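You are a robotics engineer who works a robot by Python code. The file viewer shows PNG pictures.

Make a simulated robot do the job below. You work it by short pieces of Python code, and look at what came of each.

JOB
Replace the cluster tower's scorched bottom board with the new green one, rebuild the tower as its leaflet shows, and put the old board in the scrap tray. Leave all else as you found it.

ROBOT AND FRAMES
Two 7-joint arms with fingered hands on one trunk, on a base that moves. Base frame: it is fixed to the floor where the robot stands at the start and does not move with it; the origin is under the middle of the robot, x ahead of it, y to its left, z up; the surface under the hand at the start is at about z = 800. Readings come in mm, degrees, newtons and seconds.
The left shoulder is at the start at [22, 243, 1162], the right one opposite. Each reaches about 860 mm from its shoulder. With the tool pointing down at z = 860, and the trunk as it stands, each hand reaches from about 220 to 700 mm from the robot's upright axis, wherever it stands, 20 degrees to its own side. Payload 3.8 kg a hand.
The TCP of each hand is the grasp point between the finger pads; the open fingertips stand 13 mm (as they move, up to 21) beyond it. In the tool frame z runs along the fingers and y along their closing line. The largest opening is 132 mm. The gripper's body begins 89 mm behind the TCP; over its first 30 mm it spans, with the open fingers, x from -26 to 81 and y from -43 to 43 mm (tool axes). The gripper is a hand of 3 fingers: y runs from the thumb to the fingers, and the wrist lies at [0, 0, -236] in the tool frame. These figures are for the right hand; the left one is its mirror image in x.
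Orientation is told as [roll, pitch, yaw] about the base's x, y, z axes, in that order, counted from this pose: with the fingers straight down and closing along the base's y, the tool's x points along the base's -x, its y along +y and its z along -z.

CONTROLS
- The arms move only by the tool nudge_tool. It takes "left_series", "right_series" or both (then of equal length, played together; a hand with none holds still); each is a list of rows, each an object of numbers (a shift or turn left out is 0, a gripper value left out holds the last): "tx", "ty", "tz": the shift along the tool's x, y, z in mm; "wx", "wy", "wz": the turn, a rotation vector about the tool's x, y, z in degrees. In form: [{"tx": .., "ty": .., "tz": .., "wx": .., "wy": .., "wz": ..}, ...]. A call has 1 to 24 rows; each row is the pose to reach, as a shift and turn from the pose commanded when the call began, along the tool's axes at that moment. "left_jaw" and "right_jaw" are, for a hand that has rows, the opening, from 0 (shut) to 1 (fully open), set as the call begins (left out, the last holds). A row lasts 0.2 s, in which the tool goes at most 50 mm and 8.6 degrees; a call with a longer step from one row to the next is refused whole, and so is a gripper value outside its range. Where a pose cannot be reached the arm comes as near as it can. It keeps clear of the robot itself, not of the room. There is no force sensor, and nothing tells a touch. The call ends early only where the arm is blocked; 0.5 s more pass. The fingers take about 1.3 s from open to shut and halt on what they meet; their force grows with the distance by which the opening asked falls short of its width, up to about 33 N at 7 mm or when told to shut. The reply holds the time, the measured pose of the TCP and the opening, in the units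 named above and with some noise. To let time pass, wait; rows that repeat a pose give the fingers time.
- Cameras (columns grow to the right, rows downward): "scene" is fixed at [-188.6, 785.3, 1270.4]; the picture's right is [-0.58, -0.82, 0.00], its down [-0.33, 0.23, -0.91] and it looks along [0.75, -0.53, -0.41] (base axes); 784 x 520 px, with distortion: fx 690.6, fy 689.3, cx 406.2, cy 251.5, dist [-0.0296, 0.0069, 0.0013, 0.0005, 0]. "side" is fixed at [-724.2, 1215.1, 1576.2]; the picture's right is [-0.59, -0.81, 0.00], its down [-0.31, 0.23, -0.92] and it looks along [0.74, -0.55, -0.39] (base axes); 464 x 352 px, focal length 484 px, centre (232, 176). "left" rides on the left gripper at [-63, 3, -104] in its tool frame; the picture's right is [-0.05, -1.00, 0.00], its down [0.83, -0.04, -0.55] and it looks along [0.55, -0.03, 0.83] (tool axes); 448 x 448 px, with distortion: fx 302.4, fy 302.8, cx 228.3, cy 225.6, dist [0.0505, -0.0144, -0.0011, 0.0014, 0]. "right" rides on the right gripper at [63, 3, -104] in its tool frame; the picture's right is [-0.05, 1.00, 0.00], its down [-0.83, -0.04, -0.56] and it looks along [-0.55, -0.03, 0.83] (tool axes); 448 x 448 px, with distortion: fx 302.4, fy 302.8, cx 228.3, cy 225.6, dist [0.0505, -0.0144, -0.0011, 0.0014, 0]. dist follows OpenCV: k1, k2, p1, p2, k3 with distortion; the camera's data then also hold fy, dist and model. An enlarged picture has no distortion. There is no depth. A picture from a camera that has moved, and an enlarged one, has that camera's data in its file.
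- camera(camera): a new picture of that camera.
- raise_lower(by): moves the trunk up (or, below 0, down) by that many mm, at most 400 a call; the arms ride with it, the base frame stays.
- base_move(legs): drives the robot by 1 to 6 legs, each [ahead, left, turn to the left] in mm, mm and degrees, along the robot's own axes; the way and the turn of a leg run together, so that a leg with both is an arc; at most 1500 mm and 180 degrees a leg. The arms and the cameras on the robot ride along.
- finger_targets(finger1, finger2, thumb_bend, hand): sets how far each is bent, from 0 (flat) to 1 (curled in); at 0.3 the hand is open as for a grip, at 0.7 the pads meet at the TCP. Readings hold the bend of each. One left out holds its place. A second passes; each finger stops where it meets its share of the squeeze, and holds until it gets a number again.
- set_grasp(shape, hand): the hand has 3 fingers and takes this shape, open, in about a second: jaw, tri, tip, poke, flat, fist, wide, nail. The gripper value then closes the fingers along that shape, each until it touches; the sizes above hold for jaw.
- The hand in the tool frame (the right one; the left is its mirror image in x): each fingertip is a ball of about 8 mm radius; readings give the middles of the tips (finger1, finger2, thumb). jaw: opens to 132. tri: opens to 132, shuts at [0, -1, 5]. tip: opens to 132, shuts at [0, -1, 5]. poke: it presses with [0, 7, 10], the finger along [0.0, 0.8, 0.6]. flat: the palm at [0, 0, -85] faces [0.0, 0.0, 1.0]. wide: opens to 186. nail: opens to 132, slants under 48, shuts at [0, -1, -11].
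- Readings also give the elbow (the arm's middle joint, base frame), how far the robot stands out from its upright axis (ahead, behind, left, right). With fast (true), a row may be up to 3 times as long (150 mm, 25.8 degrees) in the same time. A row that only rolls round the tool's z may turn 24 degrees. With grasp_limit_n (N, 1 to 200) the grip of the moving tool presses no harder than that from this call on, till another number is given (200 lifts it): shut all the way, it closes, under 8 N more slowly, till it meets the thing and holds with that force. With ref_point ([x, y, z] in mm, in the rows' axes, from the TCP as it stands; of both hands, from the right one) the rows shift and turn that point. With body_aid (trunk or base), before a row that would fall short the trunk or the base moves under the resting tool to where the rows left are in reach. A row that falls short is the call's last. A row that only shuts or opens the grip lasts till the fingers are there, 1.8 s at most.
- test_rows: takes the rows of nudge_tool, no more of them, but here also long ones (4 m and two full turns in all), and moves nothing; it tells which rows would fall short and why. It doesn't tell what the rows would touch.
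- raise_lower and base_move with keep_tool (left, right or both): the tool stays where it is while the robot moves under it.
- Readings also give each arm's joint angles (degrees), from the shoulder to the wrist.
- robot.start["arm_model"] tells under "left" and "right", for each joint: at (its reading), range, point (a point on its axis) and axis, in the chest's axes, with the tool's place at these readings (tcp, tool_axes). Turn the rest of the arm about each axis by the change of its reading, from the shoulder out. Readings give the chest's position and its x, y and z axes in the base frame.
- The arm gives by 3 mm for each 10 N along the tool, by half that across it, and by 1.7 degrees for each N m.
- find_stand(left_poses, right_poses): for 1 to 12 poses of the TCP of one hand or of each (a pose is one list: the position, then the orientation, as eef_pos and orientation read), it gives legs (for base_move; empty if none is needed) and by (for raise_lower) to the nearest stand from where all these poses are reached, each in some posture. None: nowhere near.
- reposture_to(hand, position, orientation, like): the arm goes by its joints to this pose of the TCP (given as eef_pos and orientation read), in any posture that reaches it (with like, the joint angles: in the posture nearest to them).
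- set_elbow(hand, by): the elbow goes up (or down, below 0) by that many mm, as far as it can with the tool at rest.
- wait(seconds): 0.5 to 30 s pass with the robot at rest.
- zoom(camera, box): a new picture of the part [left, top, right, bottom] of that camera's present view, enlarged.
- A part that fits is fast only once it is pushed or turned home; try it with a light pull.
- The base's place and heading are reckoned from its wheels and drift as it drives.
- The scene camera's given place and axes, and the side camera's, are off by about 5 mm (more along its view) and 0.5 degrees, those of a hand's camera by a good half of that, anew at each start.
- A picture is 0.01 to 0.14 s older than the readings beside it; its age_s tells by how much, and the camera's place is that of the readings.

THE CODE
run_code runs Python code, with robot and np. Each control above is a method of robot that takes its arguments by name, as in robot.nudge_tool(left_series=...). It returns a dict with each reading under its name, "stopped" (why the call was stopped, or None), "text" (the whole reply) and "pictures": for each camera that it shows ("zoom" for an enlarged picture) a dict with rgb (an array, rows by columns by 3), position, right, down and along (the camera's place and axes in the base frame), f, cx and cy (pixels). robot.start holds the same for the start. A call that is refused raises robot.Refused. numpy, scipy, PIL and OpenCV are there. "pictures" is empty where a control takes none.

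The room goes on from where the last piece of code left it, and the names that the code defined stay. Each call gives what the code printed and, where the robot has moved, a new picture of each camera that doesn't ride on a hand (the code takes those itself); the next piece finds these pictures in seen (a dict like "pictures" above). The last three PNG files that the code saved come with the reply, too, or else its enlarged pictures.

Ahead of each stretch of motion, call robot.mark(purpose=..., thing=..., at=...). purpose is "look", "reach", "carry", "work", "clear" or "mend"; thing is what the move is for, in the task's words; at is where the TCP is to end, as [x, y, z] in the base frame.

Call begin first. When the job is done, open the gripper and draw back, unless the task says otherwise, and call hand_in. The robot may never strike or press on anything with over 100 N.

Request:
begin()

```text
The code runs in /workdir/runs/start0.
clock: 0.0
left_eef_pos: [305.3, 388.7, 1071.0]
left_orientation: [0.0, 0.1, 0.1]
left_width: 131.8
left_shape: jaw
left_bend: [0.3, 0.3, 0.3]
left_fingertips: [[-12.5, 73.5, 4.9], [12.4, 74.2, 4.7], [0.1, -75.0, 4.9]]
left_joint angles: [7.2, 101.5, 27.3, 122.5, -68.5, 101.7, -49.7]
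left_elbow: [63.4, 556.0, 1235.5]
right_eef_pos: [506.6, 17.2, 1072.3]
right_orientation: [0.0, 0.1, 0.0]
right_width: 132.1
right_shape: jaw
right_bend: [0.3, 0.3, 0.3]
right_fingertips: [[12.1, 74.9, 4.9], [-12.0, 73.7, 4.9], [0.3, -74.9, 3.5]]
right_joint angles: [110.6, 29.1, -66.8, 70.0, 97.4, -101.2, -24.0]
right_elbow: [363.0, -235.7, 1249.7]
trunk travel left (down, up): [-462.0, 20.0]
robot x, y, heading: [0.4, 1.6, -0.1]
stands out: [555.0, 280.0, 628.0, 314.0]
chest position: [-0.6, 0.5, 1166.7]
chest axes: [[0.9768, 0.0, -0.2139], [0.0, 1.0, 0.0], [0.2139, 0.0, 0.9768]]
at 0 s; pictures: scene, side
```

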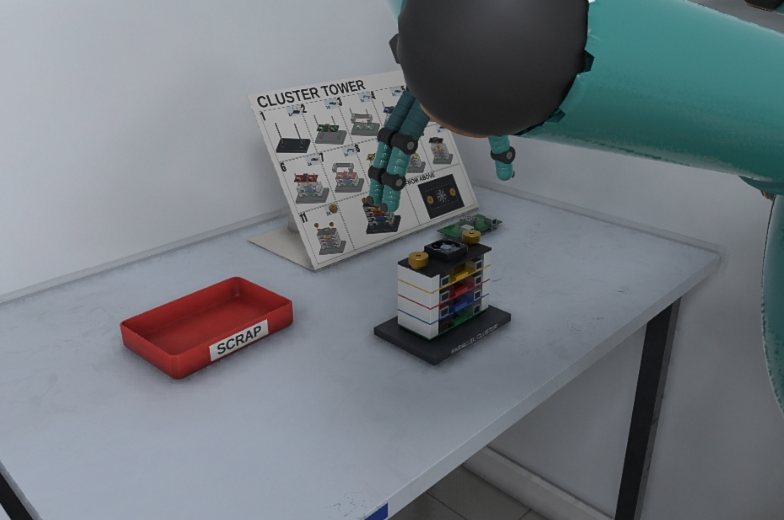

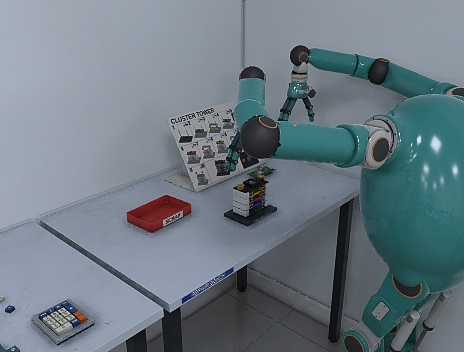

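```python
from PIL import Image
import json
def save(p,name):
    Image.fromarray(p['rgb']).save(name)
r=robot.zoom(camera='scene',box=[240,60,500,280]); save(r['pictures']['zoom'],'z1.png')
print(r['pictures']['zoom']['rgb'].shape, {k:v for k,v in r['pictures']['zoom'].items() if k!='rgb'})
r=robot.zoom(camera='scene',box=[360,200,530,370]); save(r['pictures']['zoom'],'z2.png')
r=robot.camera(camera='right'); save(r['pictures']['right'],'r.png')
print({k:v for k,v in r['pictures']['right'].items() if k!='rgb'})
print(r.keys())
print(robot.start['arm_model'])
```

```text
(521, 784, 3) {'position': array([-188.6,  785.3, 1270.4]), 'right': array([-0.5774, -0.8165,  0.    ]), 'down': array([-0.3307,  0.2339, -0.9143]), 'along': array([ 0.7465, -0.5279, -0.4051]), 'f': 1622.5, 'cx': 477.6, 'cy': 453.3, 'age_s': 0.052}
{'position': array([ 442.6,   20.5, 1177.4]), 'right': array([0.0523, 0.9986, 0.0011]), 'down': array([ 0.8304, -0.044 ,  0.5555]), 'along': array([ 0.5549, -0.0282, -0.8315]), 'f': 302.4, 'cx': 228.3, 'cy': 225.6, 'fy': 302.8, 'dist': array([ 0.0505, -0.0144, -0.0011,  0.0014,  0.    ]), 'model': 'radial', 'age_s': 0.03}
dict_keys(['stopped', 'text', 'taken', 'pictures'])
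{'left': {'at': [7.24, 101.54, 27.34, 122.54, -68.52, 101.7, -49.75], 'range': [[-66.0, 170.0], [-23.0, 147.0], [-147.0, 147.0], [2.0, 144.0], [-164.0, 164.0], [-115.0, 115.0], [-172.0, 172.0]], 'point': [[20.0, 173.9, 0.0], [22.6, 242.9, 0.2], [23.8, 337.6, 19.6], [50.9, 555.0, 81.3], [129.8, 517.3, 129.2], [269.0, 389.6, 201.8], [280.8, 389.6, 148.1]], 'axis': [[0.0, -0.9553, -0.2955], [0.992, -0.0372, 0.1204], [-0.0124, -0.9796, -0.2008], [0.567, 0.1585, -0.8084], [-0.6877, 0.6313, -0.3585], [0.6296, 0.7645, 0.1384], [-0.2145, -0.0002, 0.9767]], 'slides': [False, False, False, False, False, False, False], 'tcp': [319.7, 389.6, -29.1], 'tool_axes': [[-0.9767, -0.002, -0.2145], [-0.002, 1.0, -0.0002], [0.2145, 0.0002, -0.9767]]}, 'right': {'at': [110.6, 29.05, -66.78, 70.02, 97.39, -101.15, -24.0], 'range': [[-66.0, 170.0], [-23.0, 147.0], [-147.0, 147.0], [2.0, 144.0], [-164.0, 164.0], [-115.0, 115.0], [-172.0, 172.0]], 'point': [[20.0, -173.9, 0.0], [39.1, -234.8, 26.3], [127.7, -243.9, 64.0], [335.6, -236.0, 156.4], [393.9, -163.3, 191.9], [464.4, 18.0, 247.4], [476.2, 18.0, 193.7]], 'axis': [[0.0, -0.9553, 0.2955], [0.3519, -0.2766, -0.8942], [0.9161, -0.0946, 0.3897], [-0.3993, -0.1228, 0.9086], [0.3487, 0.8962, 0.2744], [0.8922, -0.4071, 0.1955], [0.214, 0.0, -0.9768]], 'slides': [False, False, False, False, False, False, False], 'tcp': [515.0, 18.0, 16.5], 'tool_axes': [[-0.9768, 0.0004, -0.214], [0.0004, 1.0, 0.0001], [0.214, 0.0, -0.9768]]}}
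at 0 s; pictures: z1.png, z2.png, r.png
```

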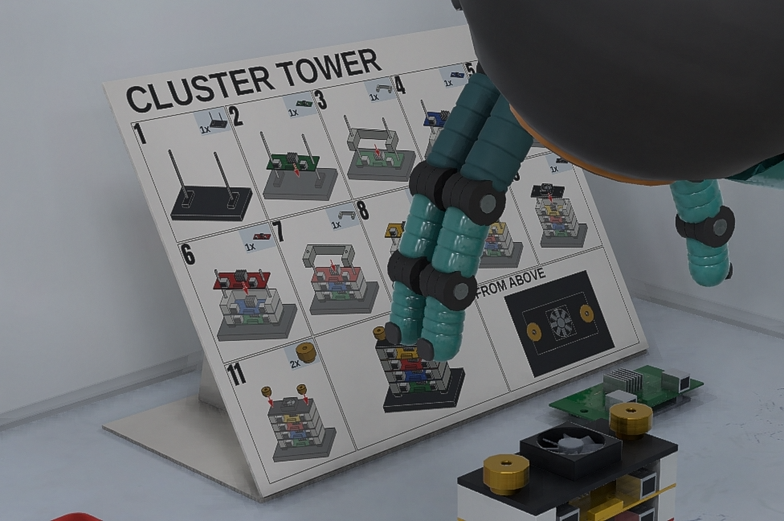

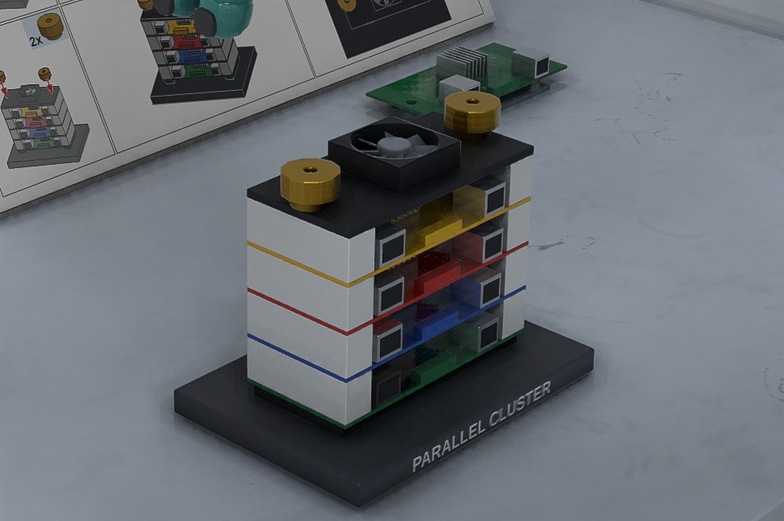

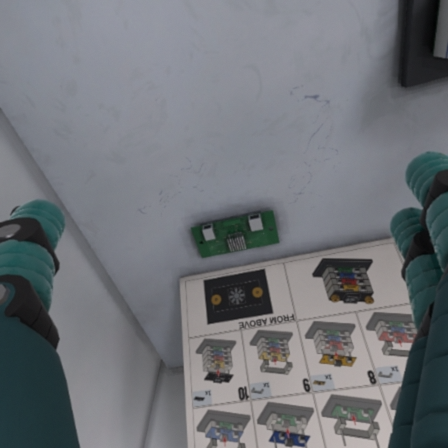

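```python
r=robot.zoom(camera='right',box=[175,235,425,448]); Image.fromarray(r['pictures']['zoom']['rgb'][::-1,::-1]).save('z1.png')
r=robot.zoom(camera='right',box=[180,185,290,285]); Image.fromarray(r['pictures']['zoom']['rgb'][::-1,::-1]).save('z2.png')
print(r['pictures']['zoom']['rgb'].shape)
r=robot.camera(camera='left'); save(r['pictures']['left'],'l.png')
print({k:v for k,v in r['pictures']['left'].items() if k!='rgb'})
```

```text
(448, 448, 3)
{'position': array([ 367.7,  392.6, 1173.7]), 'right': array([ 0.0534, -0.9985, -0.001 ]), 'down': array([-0.8307, -0.0449,  0.5548]), 'along': array([-0.5541, -0.0289, -0.832 ]), 'f': 302.4, 'cx': 228.3, 'cy': 225.6, 'fy': 302.8, 'dist': array([ 0.0505, -0.0144, -0.0011,  0.0014,  0.    ]), 'model': 'radial', 'age_s': 0.032}
at 0 s; pictures: z1.png, z2.png, l.png
```

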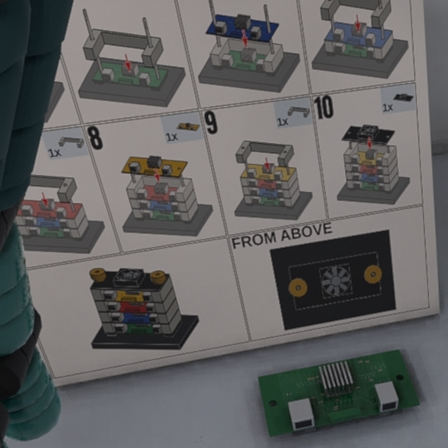

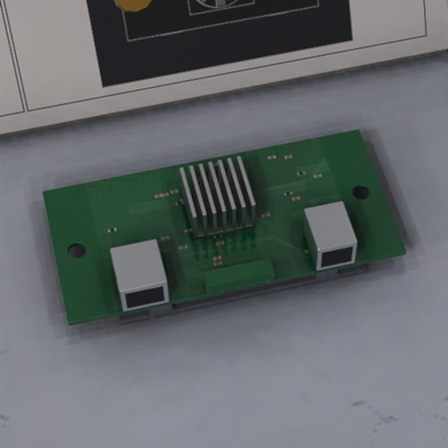

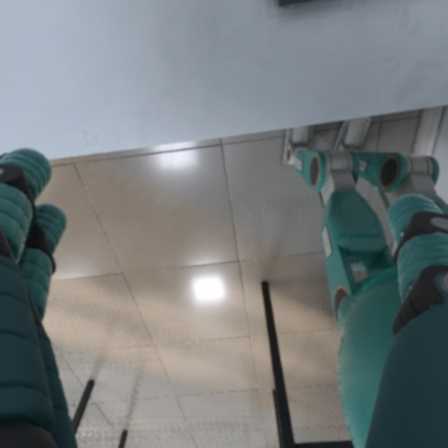

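```python
def zm(cam,box,name,flip=False):
    r=robot.zoom(camera=cam,box=box); p=r['pictures']['zoom']
    im=p['rgb'][::-1,::-1] if flip else p['rgb']
    Image.fromarray(im).save(name); return p
zm('scene',[255,95,385,182],'z1.png')
zm('scene',[275,150,405,237],'z2.png')
zm('scene',[290,190,420,277],'z3.png')
```

```text
at 0 s; pictures: z1.png, z2.png, z3.png
```

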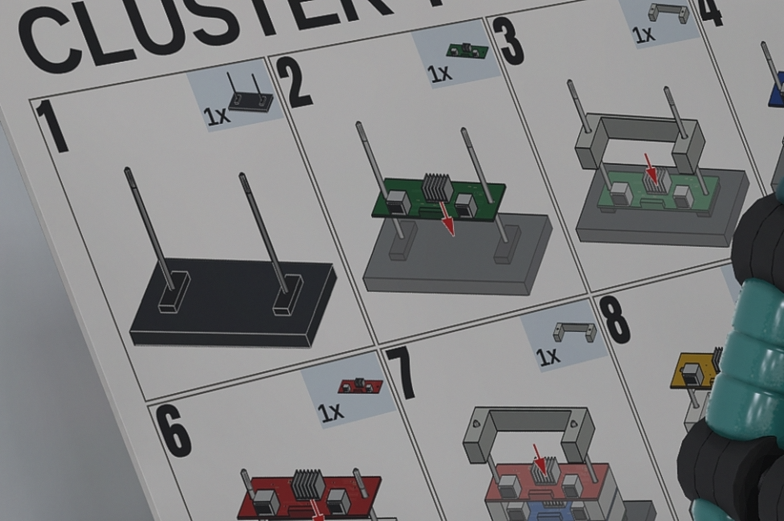

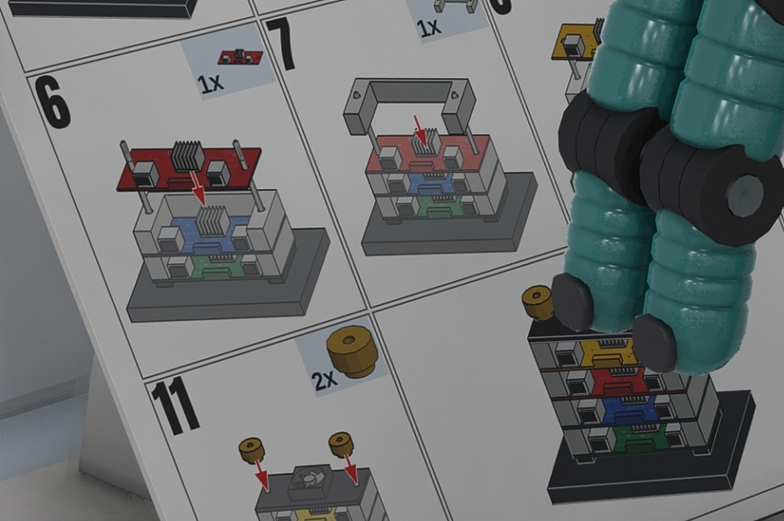

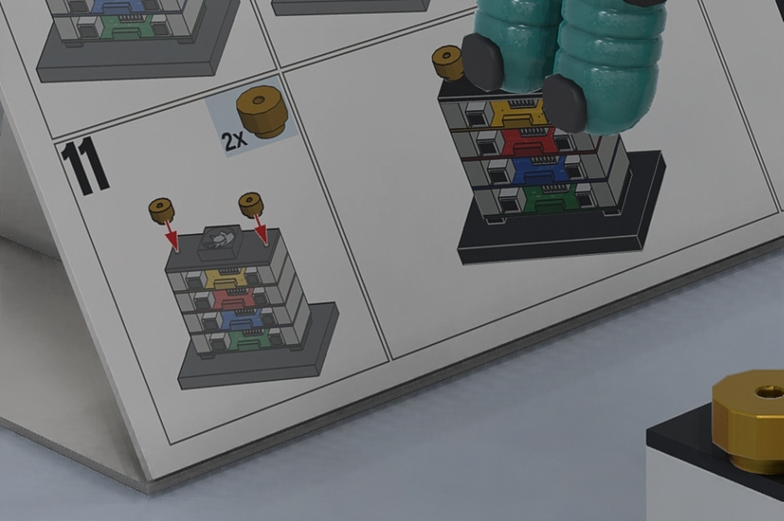

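```python
def zm2(cam,box,name,flip=False,s=2):
    r=robot.zoom(camera=cam,box=box); p=r['pictures']['zoom']
    im=p['rgb'][::-1,::-1] if flip else p['rgb']
    Image.fromarray(im).resize((im.shape[1]*s,im.shape[0]*s),Image.BICUBIC).save(name); return p
zm2('right',[300,245,380,325],'z1.png',True)
zm2('right',[310,375,390,448],'z2.png',True)
zm2('right',[185,320,305,440],'z3.png',True)
```

```text
at 0 s; pictures: z1.png, z2.png, z3.png
```

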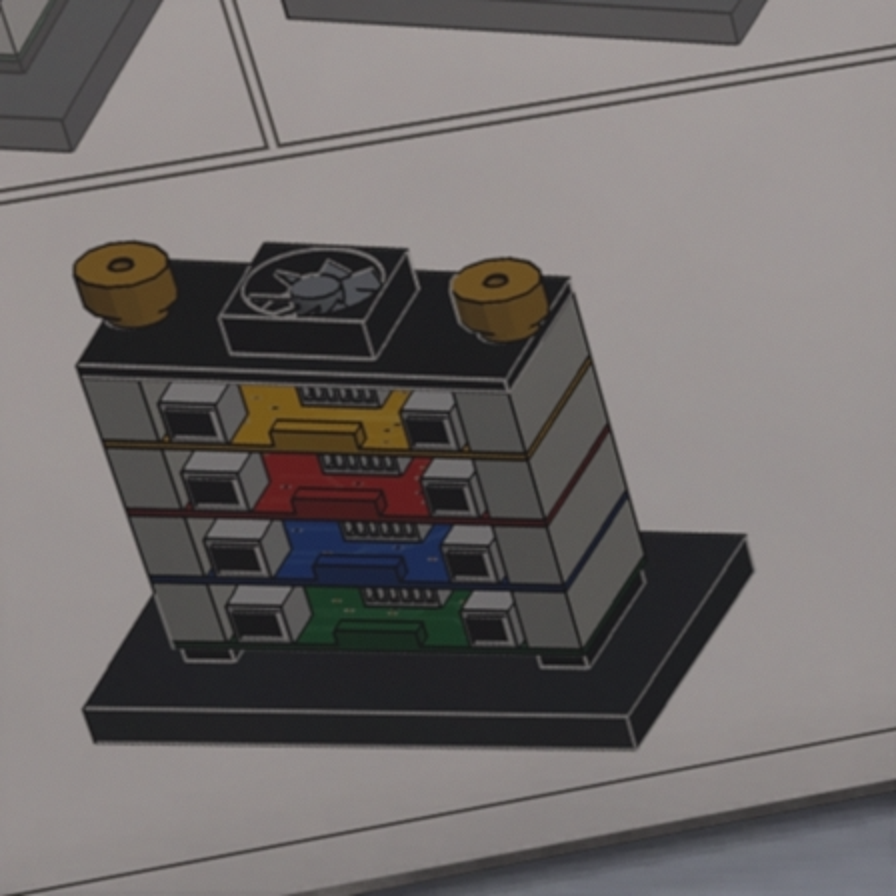

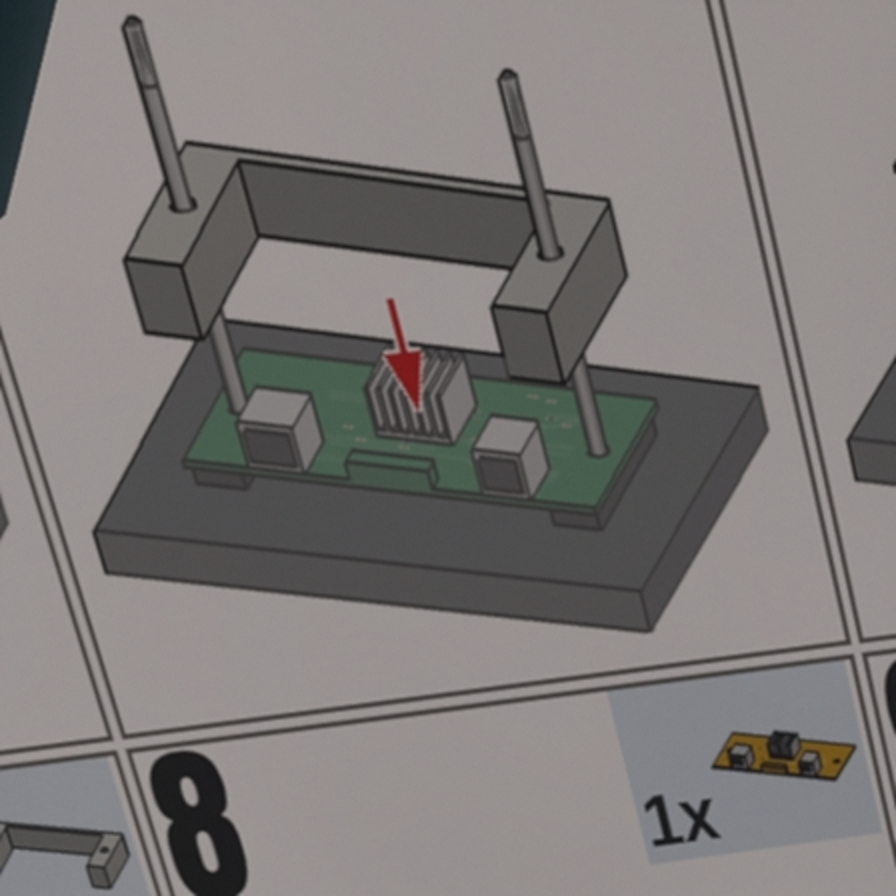

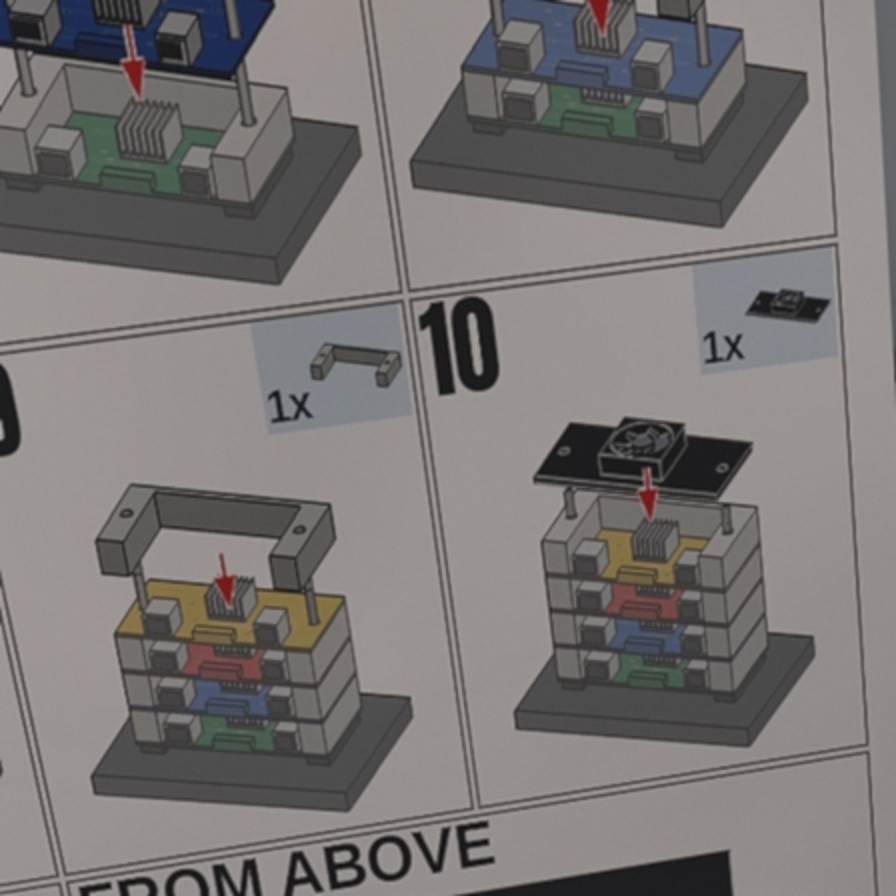

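```python
import cv2, pickle
from scipy.spatial.transform import Rotation as Rot
from scipy.optimize import least_squares
np.set_printoptions(precision=2,suppress=True,linewidth=150)
def ray(p,u,v):
    if 'dist' in p and p['dist'] is not None:
        K=np.array([[p['f'],0,p['cx']],[0,p.get('fy',p['f']),p['cy']],[0,0,1.]])
        x,y=cv2.undistortPoints(np.array([[[u,v]]],float),K,np.array(p['dist'],float))[0,0]
    else:
        x,y=(u-p['cx'])/p['f'],(v-p['cy'])/p['f']
    d=x*np.array(p['right'])+y*np.array(p['down'])+np.array(p['along'])
    return np.array(p['position'],float),d/np.linalg.norm(d)
def onz(p,u,v,z):
    o,d=ray(p,u,v); return o+d*(z-o[2])/d[2]
def proj(p,X):
    X=np.atleast_2d(np.array(X,float))-np.array(p['position'])
    c=np.stack([X@p['right'],X@p['down'],X@p['along']],1)
    x,y=c[:,0]/c[:,2],c[:,1]/c[:,2]
    if 'dist' in p and p['dist'] is not None:
        k1,k2,p1,p2,k3=p['dist']; r2=x*x+y*y; s=1+k1*r2+k2*r2*r2+k3*r2**3
        x,y=x*s+2*p1*x*y+p2*(r2+2*x*x), y*s+p1*(r2+2*y*y)+2*p2*x*y
    return np.stack([p['f']*x+p['cx'],p.get('fy',p['f'])*y+p['cy']],1)
def tri(*obs):
    A=np.zeros((3,3));b=np.zeros(3)
    for p,u,v in obs:
        o,d=ray(p,u,v); M=np.eye(3)-np.outer(d,d); A+=M;b+=M@o
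    X=np.linalg.solve(A,b)
    return X,[np.linalg.norm(np.cross(X-ray(p,u,v)[0],ray(p,u,v)[1])) for p,u,v in obs]
P={}
P['s_top']=zm2('scene',[385,222,510,305],'z1.png',s=2)
P['s_bot']=zm2('scene',[370,275,515,371],'z2.png',s=2)
P['side_t']=zm2('side',[210,160,290,230],'z3.png',s=2)
for k in P: print(k,P[k]['rgb'].shape,P[k]['f'],P[k]['cx'],P[k]['cy'])
```

```text
s_top (521, 784, 3) 4320.1 133.5 185.1
s_bot (521, 784, 3) 3731.2 195.4 -127.0
side_t (352, 464, 3) 2431.6 141.5 80.5
at 0 s; pictures: z1.png, z2.png, z3.png
```

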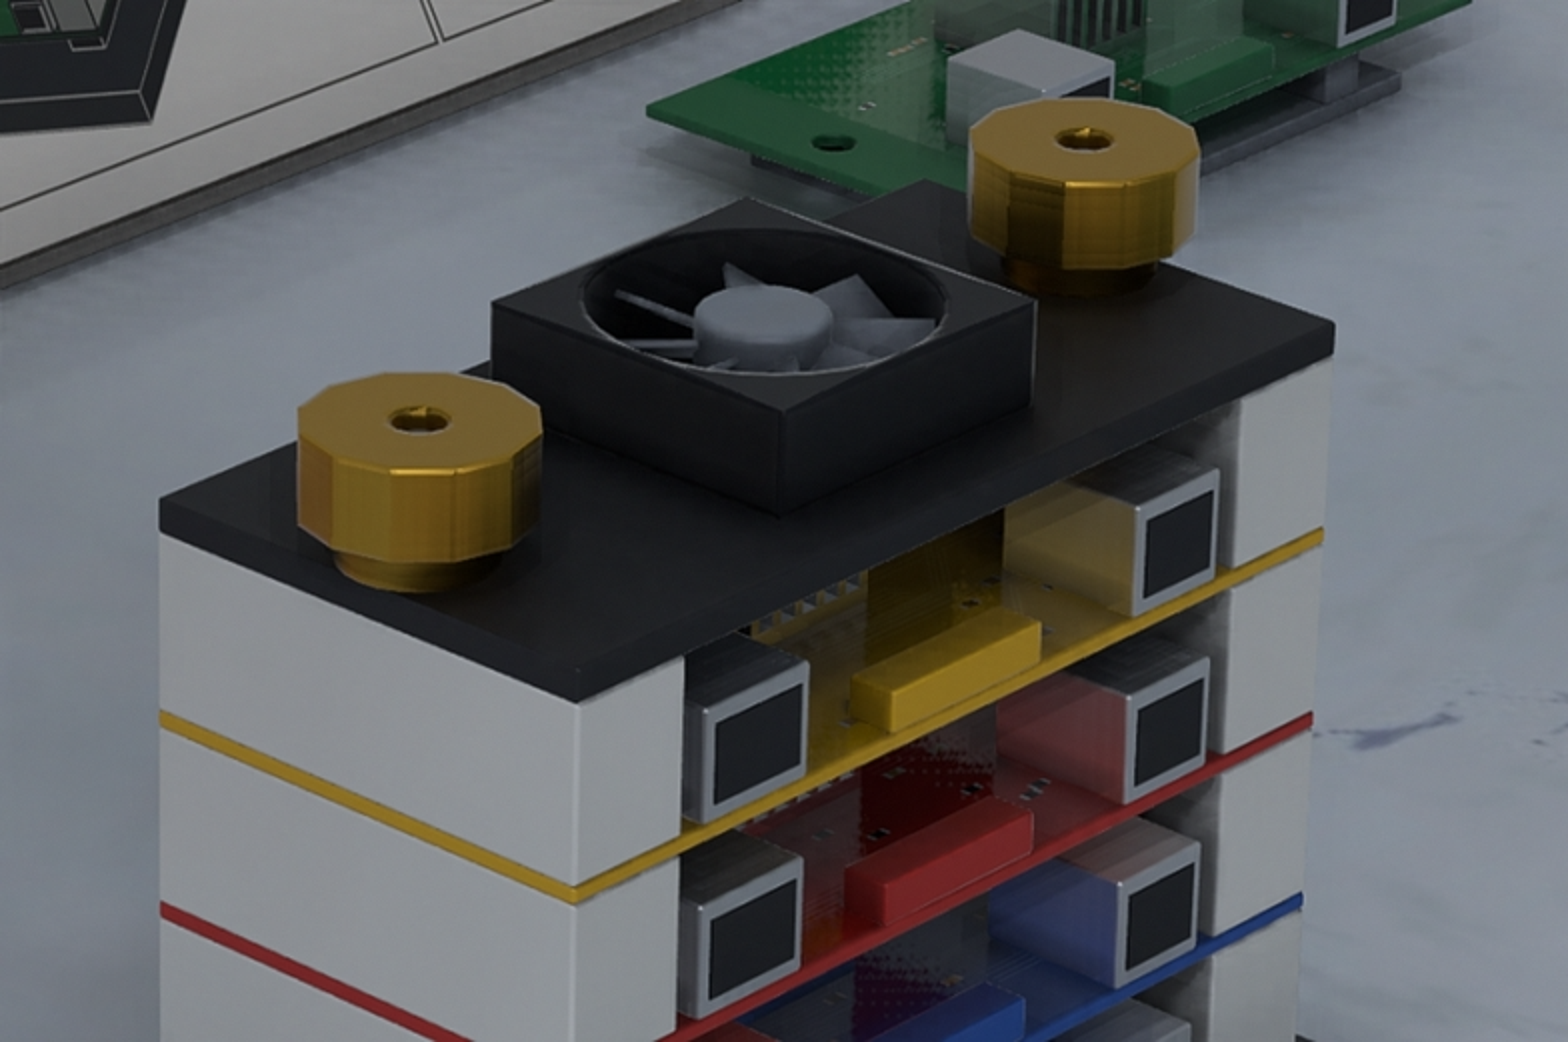

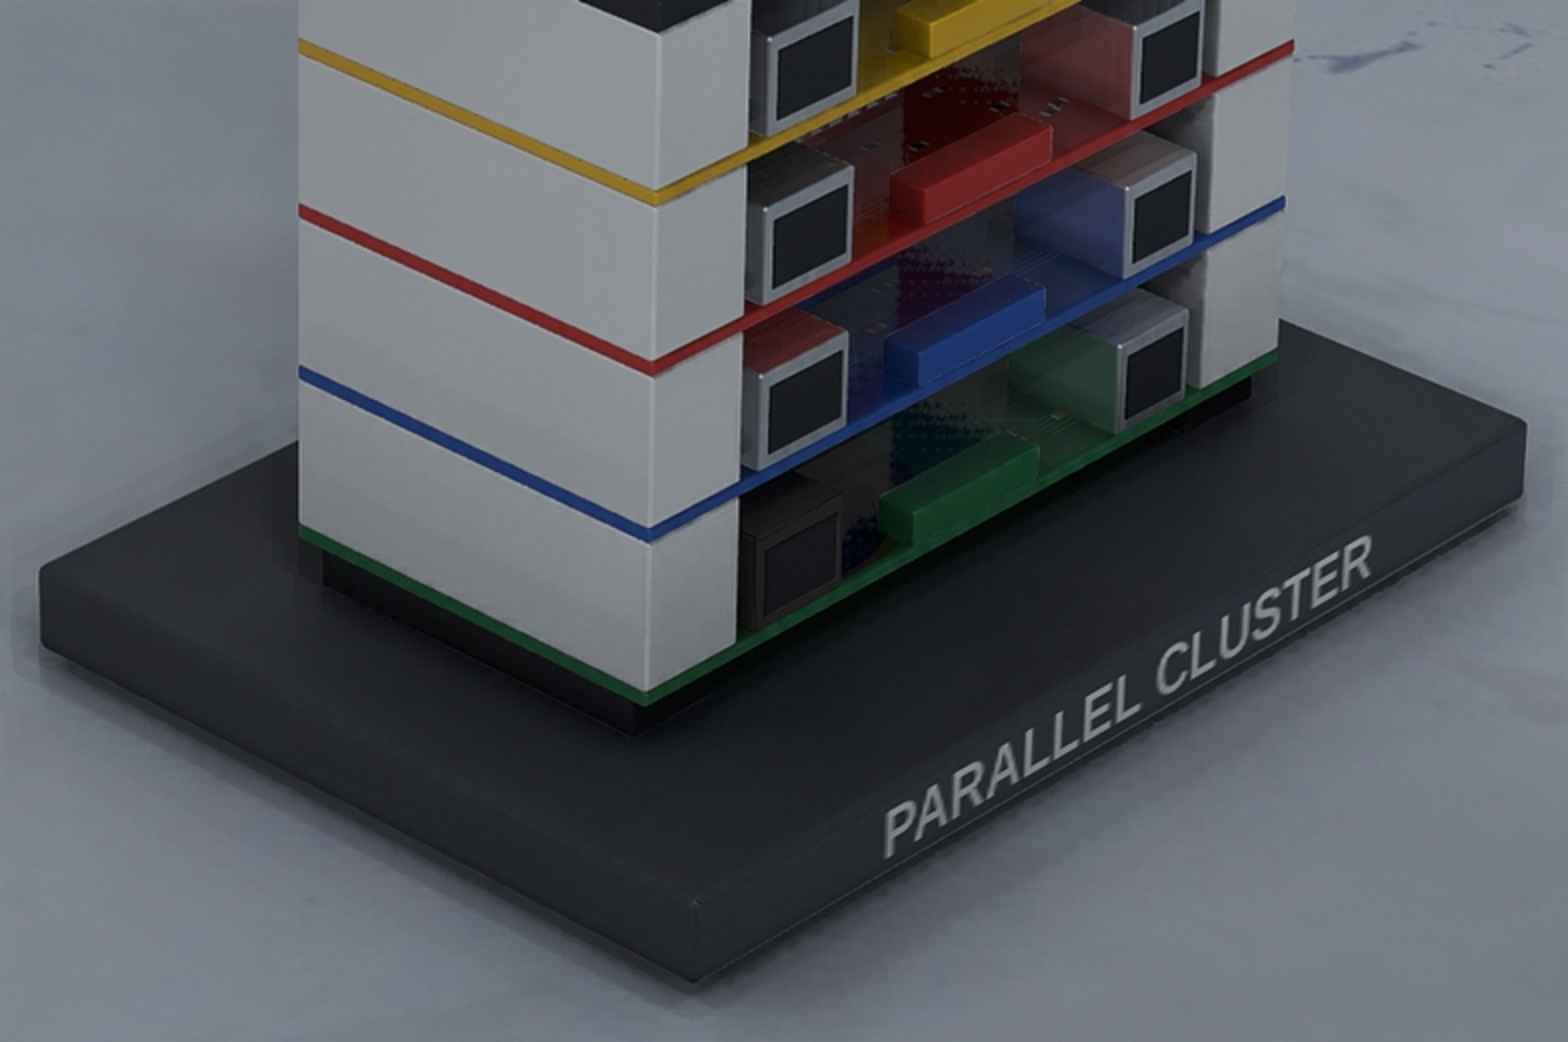

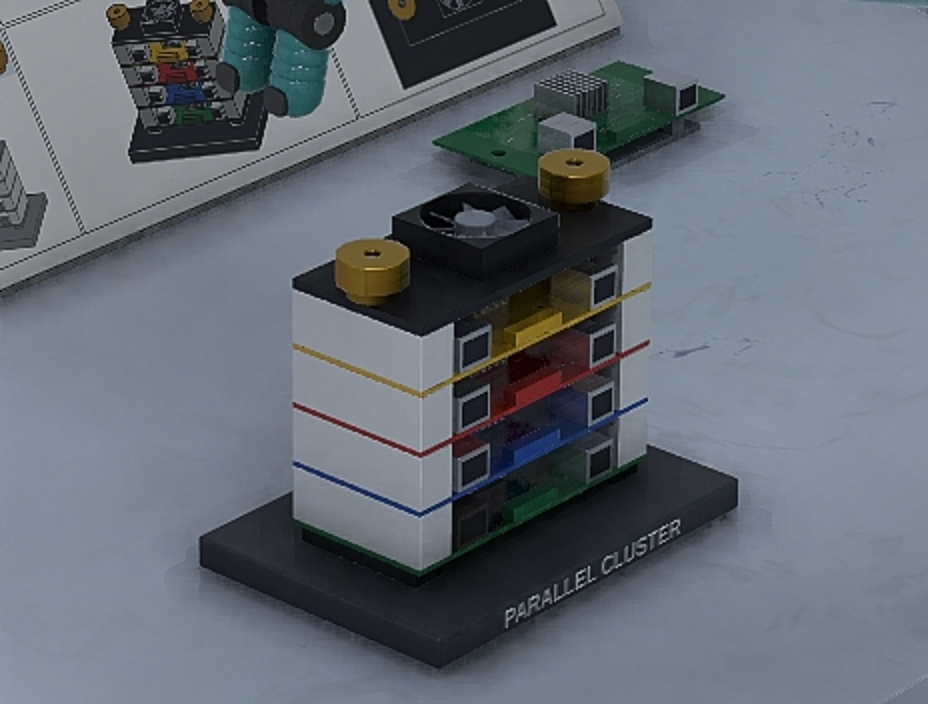

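```python
def h(U,s=2): return (np.array(U,float)+0.5)/s-0.5
# tower frame: a = along long axis (to +y, left), b = toward back (+x), z up
def TW(c,yaw,a,b,z):
    cs,sn=np.cos(np.radians(yaw)),np.sin(np.radians(yaw))
    return np.array([c[0]+b*cs-a*sn,c[1]+b*sn+a*cs,z])
names=['cx','cy','yaw','L','W','BL','BW','zb1','zg0','tb','pitch','tl','hs','znut','F','zf','bo']
x0=[480,220,0,110,50,160,100,812,818,1.6,20,3,90,915,36,912,0]
def obsT(q):
    g=dict(zip(names,q)); c=(g['cx'],g['cy']); y=g['yaw']; L=g['L']/2;W=g['W']/2
    T=lambda a,b,z:TW(c,y,a,b,z)
    zg=g['zg0'];tb=g['tb'];pi=g['pitch']; zl0=zg+4*pi; zl1=zl0+g['tl']
    o=[]
    def trio(k,z,pts):
        for (a,b),U in zip([(L,W),(L,-W),(-L,-W),(-L,W)],pts):
            if U: o.append((k,T(a,b,z),U))
    trio('s_top',zl1,[(161,499),(578,672),(1334,323),(925,181)])
    trio('s_top',zl0,[(161,533),(578,704),(1333,355)])
    trio('s_top',zg+3*pi+tb,[(161,711),(576,888),(1323,528)])
    trio('s_top',zg+3*pi,[(161,725),(576,903),(1323,541)])
    trio('s_top',zg+2*pi+tb,[(162,904),None,(1312,712)])
    o.append(('s_top',T(g['hs']/2,0,g['znut']),(420,419)));o.append(('s_top',T(-g['hs']/2,0,g['znut']),(1084,139)))
    F=g['F']/2
    for (a,b),U in zip([(F,F),(F,-F),(-F,-F),(-F,F)],[(493,302),(782,412),(1035,299),(750,198)]): o.append(('s_top',T(a,b,g['zf']),U))
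    o.append(('s_top',T(F,-F,zl1),(780,514)));o.append(('s_top',T(-F,-F,zl1),(1031,402)))
    trio('s_bot',zg+tb,[(299,524),(648,692),(1277,351)])
    trio('s_bot',zg,[(299,536),(648,705),(1277,362)])
    trio('s_bot',zg+pi+tb,[(299,366),(650,529),(1284,197)])
    trio('s_bot',zg+2*pi+tb,[(299,205),(654,362),(1293,41)])
    trio('s_bot',zg+3*pi+tb,[(299,40),(657,191)])
    BL=g['BL']/2;BW=g['BW']/2
    for (a,b),U in zip([(BL,BW),(BL,-BW),(-BL,-BW)],[(41,568),(697,902),(1526,422)]): o.append(('s_bot',T(a,b+g['bo'],g['zb1']),U))
    for (a,b),U in zip([(BL,BW),(BL,-BW),(-BL,-BW)],[(42,647),(695,982),(1523,495)]): o.append(('s_bot',T(a,b+g['bo'],800),U))
    return o
def res(q): return np.concatenate([proj(P[k],X)[0]-h(U) for k,X,U in obsT(q)])
s=least_squares(res,x0); print(dict(zip(names,s.x.round(2))), np.sqrt(np.mean(s.fun**2)))
P['r0']=robot.camera(camera='right')['pictures']['right']
P['r_nb']=zm2('right',[185,190,285,275],'z1.png',s=2)
P['s_nb']=zm2('scene',[410,190,540,260],'z2.png',s=2)
P['r_base']=zm2('right',[358,10,448,100],'z3.png',s=2)
```

```text
{'cx': np.float64(442.56), 'cy': np.float64(276.99), 'yaw': np.float64(10.33), 'L': np.float64(117.32), 'W': np.float64(56.74), 'BL': np.float64(156.04), 'BW': np.float64(107.5), 'zb1': np.float64(810.76), 'zg0': np.float64(817.44), 'tb': np.float64(1.67), 'pitch': np.float64(21.7), 'tl': np.float64(3.72), 'hs': np.float64(101.85), 'znut': np.float64(922.89), 'F': np.float64(39.01), 'zf': np.float64(919.83), 'bo': np.float64(0.22)} 0.9725502212690171
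at 0 s; pictures: z1.png, z2.png, z3.png
```

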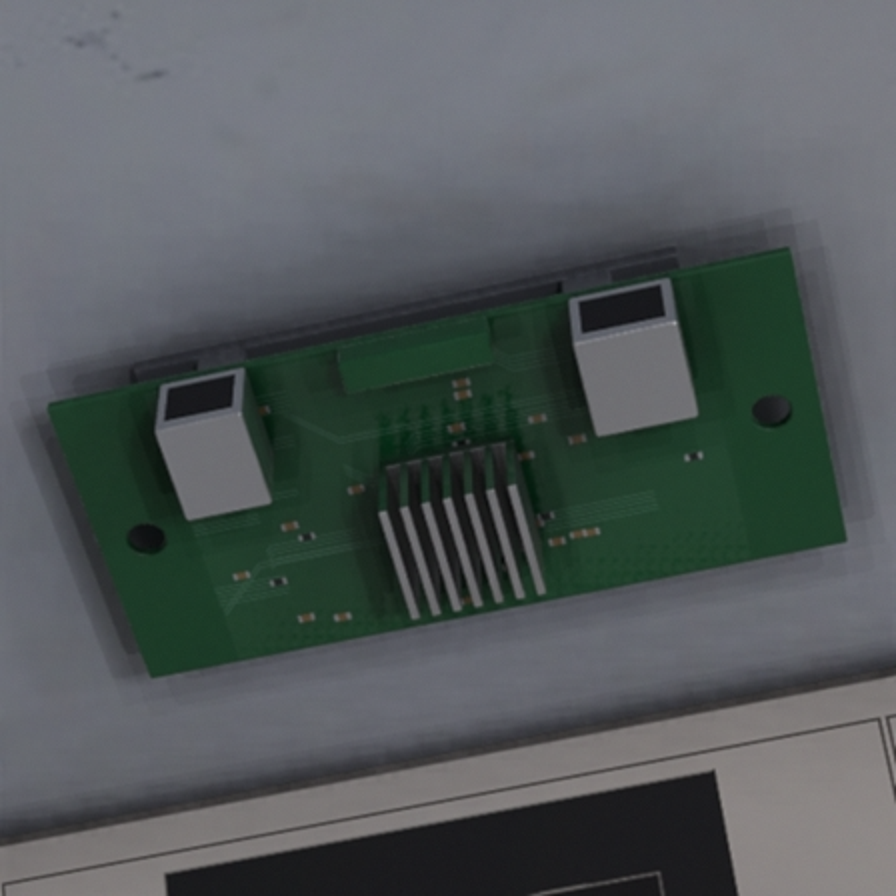

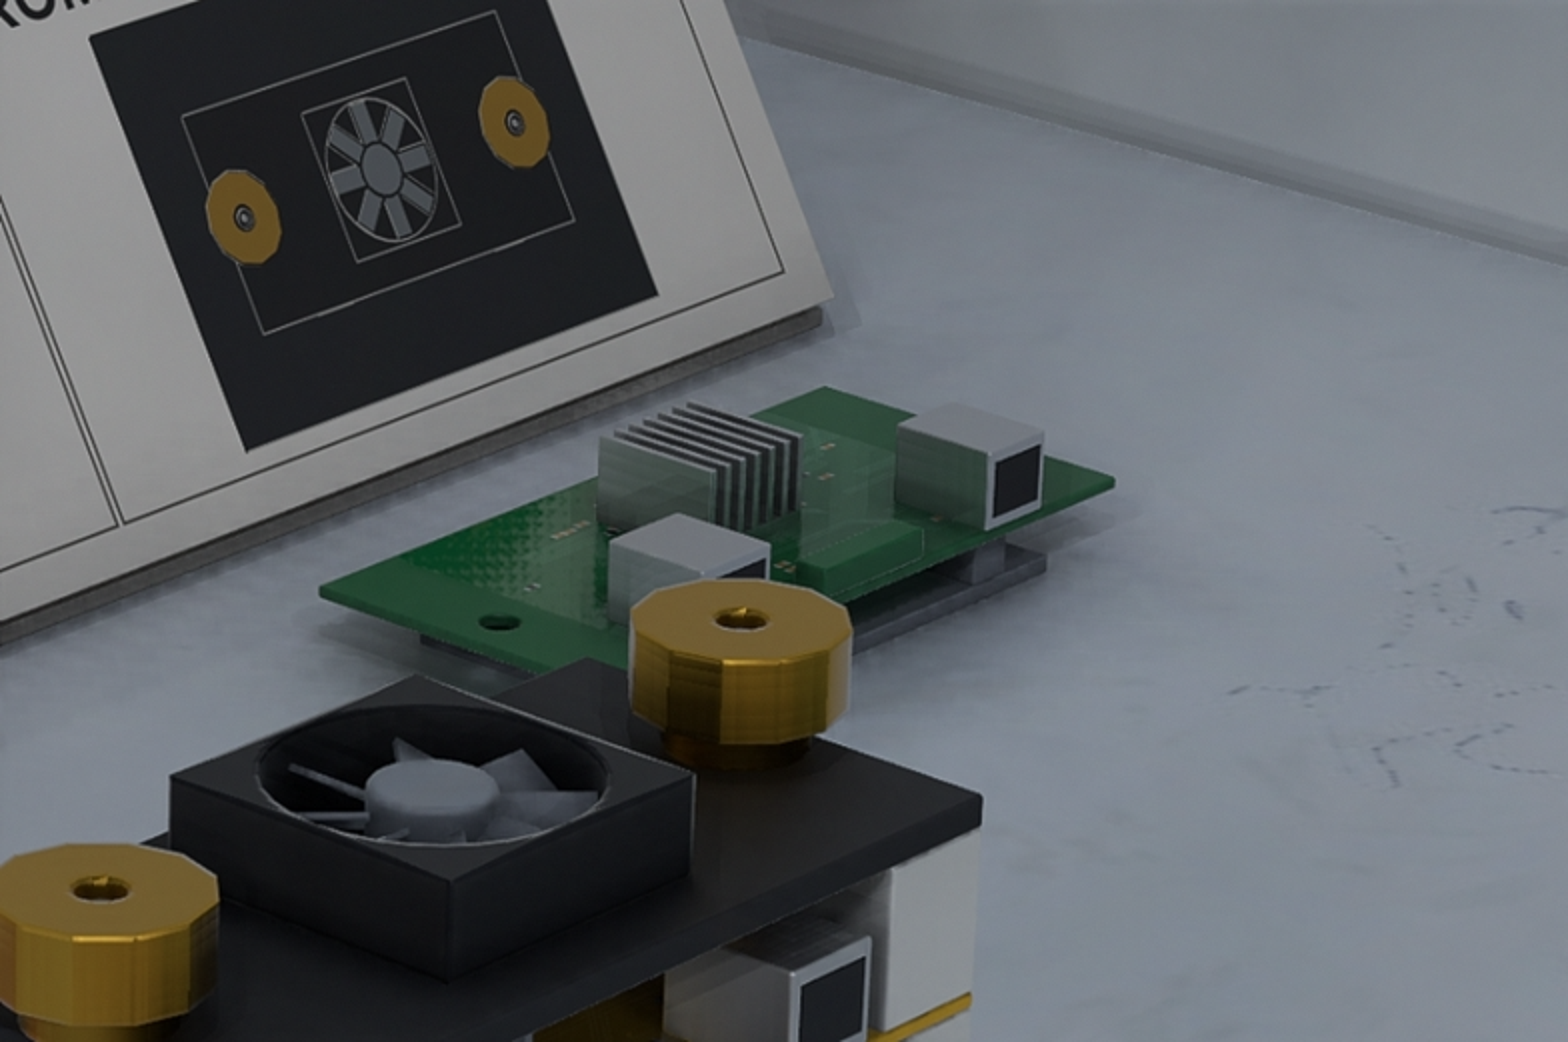

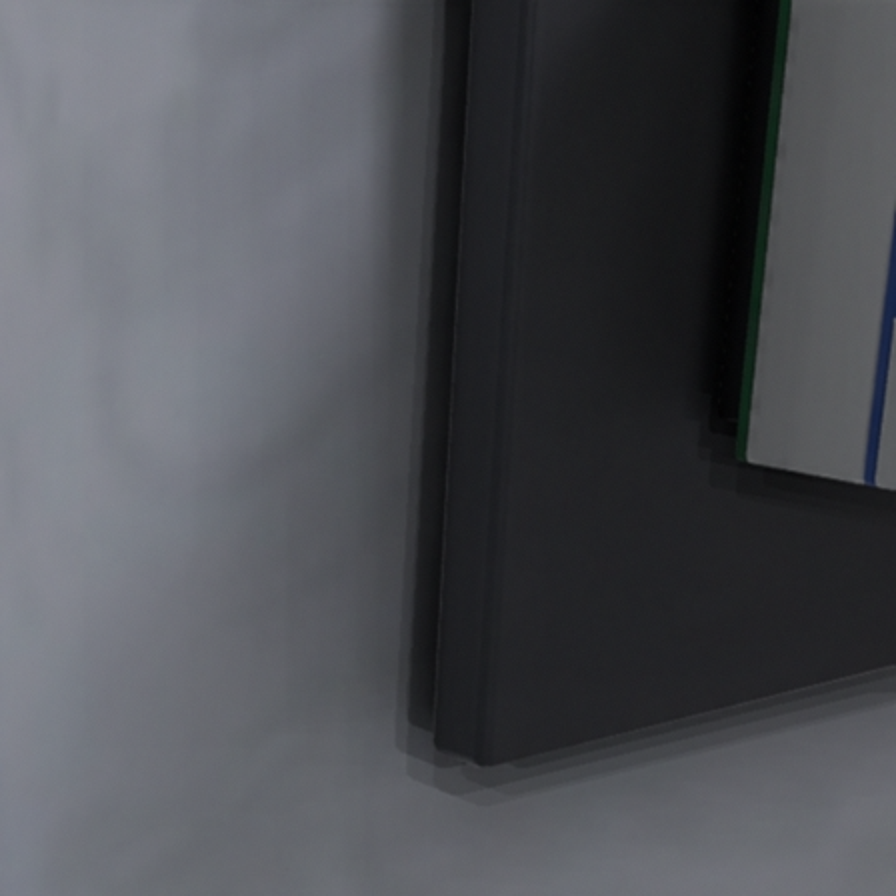

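```python
def T2(k1,U1,k2,U2): 
    X,e=tri((P[k1],*h(U1)),(P[k2],*h(U2))); return X,np.round(e,2)
pts={'bl':((846,540),(320,591)),'br':((152,677),(826,386)),'fr':((49,407),(1114,478)),'holeL':((772,411),(498,621))}
for n,(a,b) in pts.items(): print(n,*T2('r_nb',a,'s_nb',b))
for z in (805,810,815,820):
    c=[onz(P['r_nb'],*h(U),z) for U in [(846,540),(152,677),(49,407),(790,252),(772,411),(146,538)]]
    print(z,np.array(c).round(1).tolist(),np.linalg.norm(c[0]-c[1]).round(1),np.linalg.norm(c[2]-c[3]).round(1),np.linalg.norm(c[1]-c[2]).round(1),np.linalg.norm(c[0]-c[3]).round(1),np.linalg.norm(c[4]-c[5]).round(1))
g=dict(zip(names,s.x))
for z in (805,810,815): print('base br',onz(P['r_base'],*h((486,764)),z))
print(TW((g['cx'],g['cy']),g['yaw'],-g['BL']/2,g['BW']/2,g['zb1']))
for z in (815,819,823): print('green br',onz(P['r_base'],*h((747,462)),z))
print(TW((g['cx'],g['cy']),g['yaw'],-g['L']/2,g['W']/2,g['zg0']+1.6))
sc=robot.start['pictures']['scene']
for n,U in dict(tray1=(122,324),tray2=(178,360),tray3=(294,302),tray4=(238,277)).items(): print(n,onz(sc,*U,830))
for n,U in dict(edge1=(388,505),edge2=(724,250),leaf1=(313,270),leaf2=(479,212),leafb=(248,240),back1=(0,302),back2=(280,214),wallr=(480,183)).items(): print(n,onz(sc,*U,800))
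```

```text
bl [719.98  81.28 806.18] [5.46 5.46]
br [746.05 -39.88 803.65] [5.37 5.37]
fr [689.97 -51.12 802.17] [4.18 4.18]
holeL [693.33  68.29 806.52] [4.77 4.77]
805 [[727.0, 84.6, 805.0], [750.9, -37.4, 805.0], [692.3, -48.6, 805.0], [668.7, 73.2, 805.0], [699.4, 71.2, 805.0], [720.1, -35.3, 805.0]] 124.3 124.1 59.8 59.3 108.5
810 [[723.1, 83.7, 810.0], [746.8, -36.6, 810.0], [688.9, -47.7, 810.0], [665.7, 72.5, 810.0], [696.0, 70.5, 810.0], [716.4, -34.6, 810.0]] 122.6 122.4 59.0 58.5 107.0
815 [[719.3, 82.8, 815.0], [742.7, -35.8, 815.0], [685.6, -46.7, 815.0], [662.7, 71.8, 815.0], [692.5, 69.8, 815.0], [712.7, -33.8, 815.0]] 120.9 120.8 58.1 57.7 105.6
820 [[715.5, 82.0, 820.0], [738.5, -35.1, 820.0], [682.2, -45.8, 820.0], [659.6, 71.1, 820.0], [689.1, 69.1, 820.0], [709.0, -33.1, 820.0]] 119.3 119.1 57.3 56.9 104.1
base br [517.07 214.97 805.  ]
base br [516.07 212.36 810.  ]
base br [515.07 209.75 815.  ]
[509.43 209.87 810.76]
green br [487.12 229.01 815.  ]
green br [486.63 226.71 819.  ]
green br [486.13 224.41 823.  ]
[480.99 224.37 819.04]
tray1 [646.04 640.12 830.  ]
tray2 [521.51 608.87 830.  ]
tray3 [572.75 432.71 830.  ]
tray4 [689.55 464.24 830.  ]
edge1 [216.95 519.09 800.  ]
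edge2 [ 372.11 -272.9   800.  ]
leaf1 [704.4  334.91 800.  ]
leaf2 [751.19 -51.58 800.  ]
leafb [879.   369.61 800.  ]
back1 [872.4  760.02 800.  ]
back2 [963.68 267.26 800.  ]
wallr [ 886.02 -170.76  800.  ]
at 0 s; pictures: none, as the robot has not moved
```

```python
P['side_rh']=zm2('side',[262,55,342,130],'z1.png',s=2)
P['s_lh']=zm2('scene',[350,80,540,220],'z2.png',s=2)
P['side_all']=zm2('side',[100,0,464,352],'z3.png',s=3)
print(robot.start['text'] if 'text' in robot.start else robot.start.keys())
print([k for k in robot.start.keys()])
```

```text
clock: 0.0
left_eef_pos: [305.3, 388.7, 1071.0]
left_orientation: [0.0, 0.1, 0.1]
left_width: 131.8
left_shape: jaw
left_bend: [0.3, 0.3, 0.3]
left_fingertips: [[-12.5, 73.5, 4.9], [12.4, 74.2, 4.7], [0.1, -75.0, 4.9]]
left_joint angles: [7.2, 101.5, 27.3, 122.5, -68.5, 101.7, -49.7]
left_elbow: [63.4, 556.0, 1235.5]
right_eef_pos: [506.6, 17.2, 1072.3]
right_orientation: [0.0, 0.1, 0.0]
right_width: 132.1
right_shape: jaw
right_bend: [0.3, 0.3, 0.3]
right_fingertips: [[12.1, 74.9, 4.9], [-12.0, 73.7, 4.9], [0.3, -74.9, 3.5]]
right_joint angles: [110.6, 29.1, -66.8, 70.0, 97.4, -101.2, -24.0]
right_elbow: [363.0, -235.7, 1249.7]
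trunk travel left (down, up): [-462.0, 20.0]
robot x, y, heading: [0.4, 1.6, -0.1]
stands out: [555.0, 280.0, 628.0, 314.0]
chest position: [-0.6, 0.5, 1166.7]
chest axes: [[0.9768, 0.0, -0.2139], [0.0, 1.0, 0.0], [0.2139, 0.0, 0.9768]]
['stopped', 'text', 'clock', 'left_eef_pos', 'left_orientation', 'left_width', 'left_shape', 'left_bend', 'left_fingertips', 'left_joint angles', 'left_elbow', 'right_eef_pos', 'right_orientation', 'right_width', 'right_shape', 'right_bend', 'right_fingertips', 'right_joint angles', 'right_elbow', 'trunk travel left (down, up)', 'robot x, y, heading', 'stands out', 'chest position', 'chest axes', 'pictures', 'arm_model']
at 0 s; pictures: z1.png, z2.png, z3.png
```

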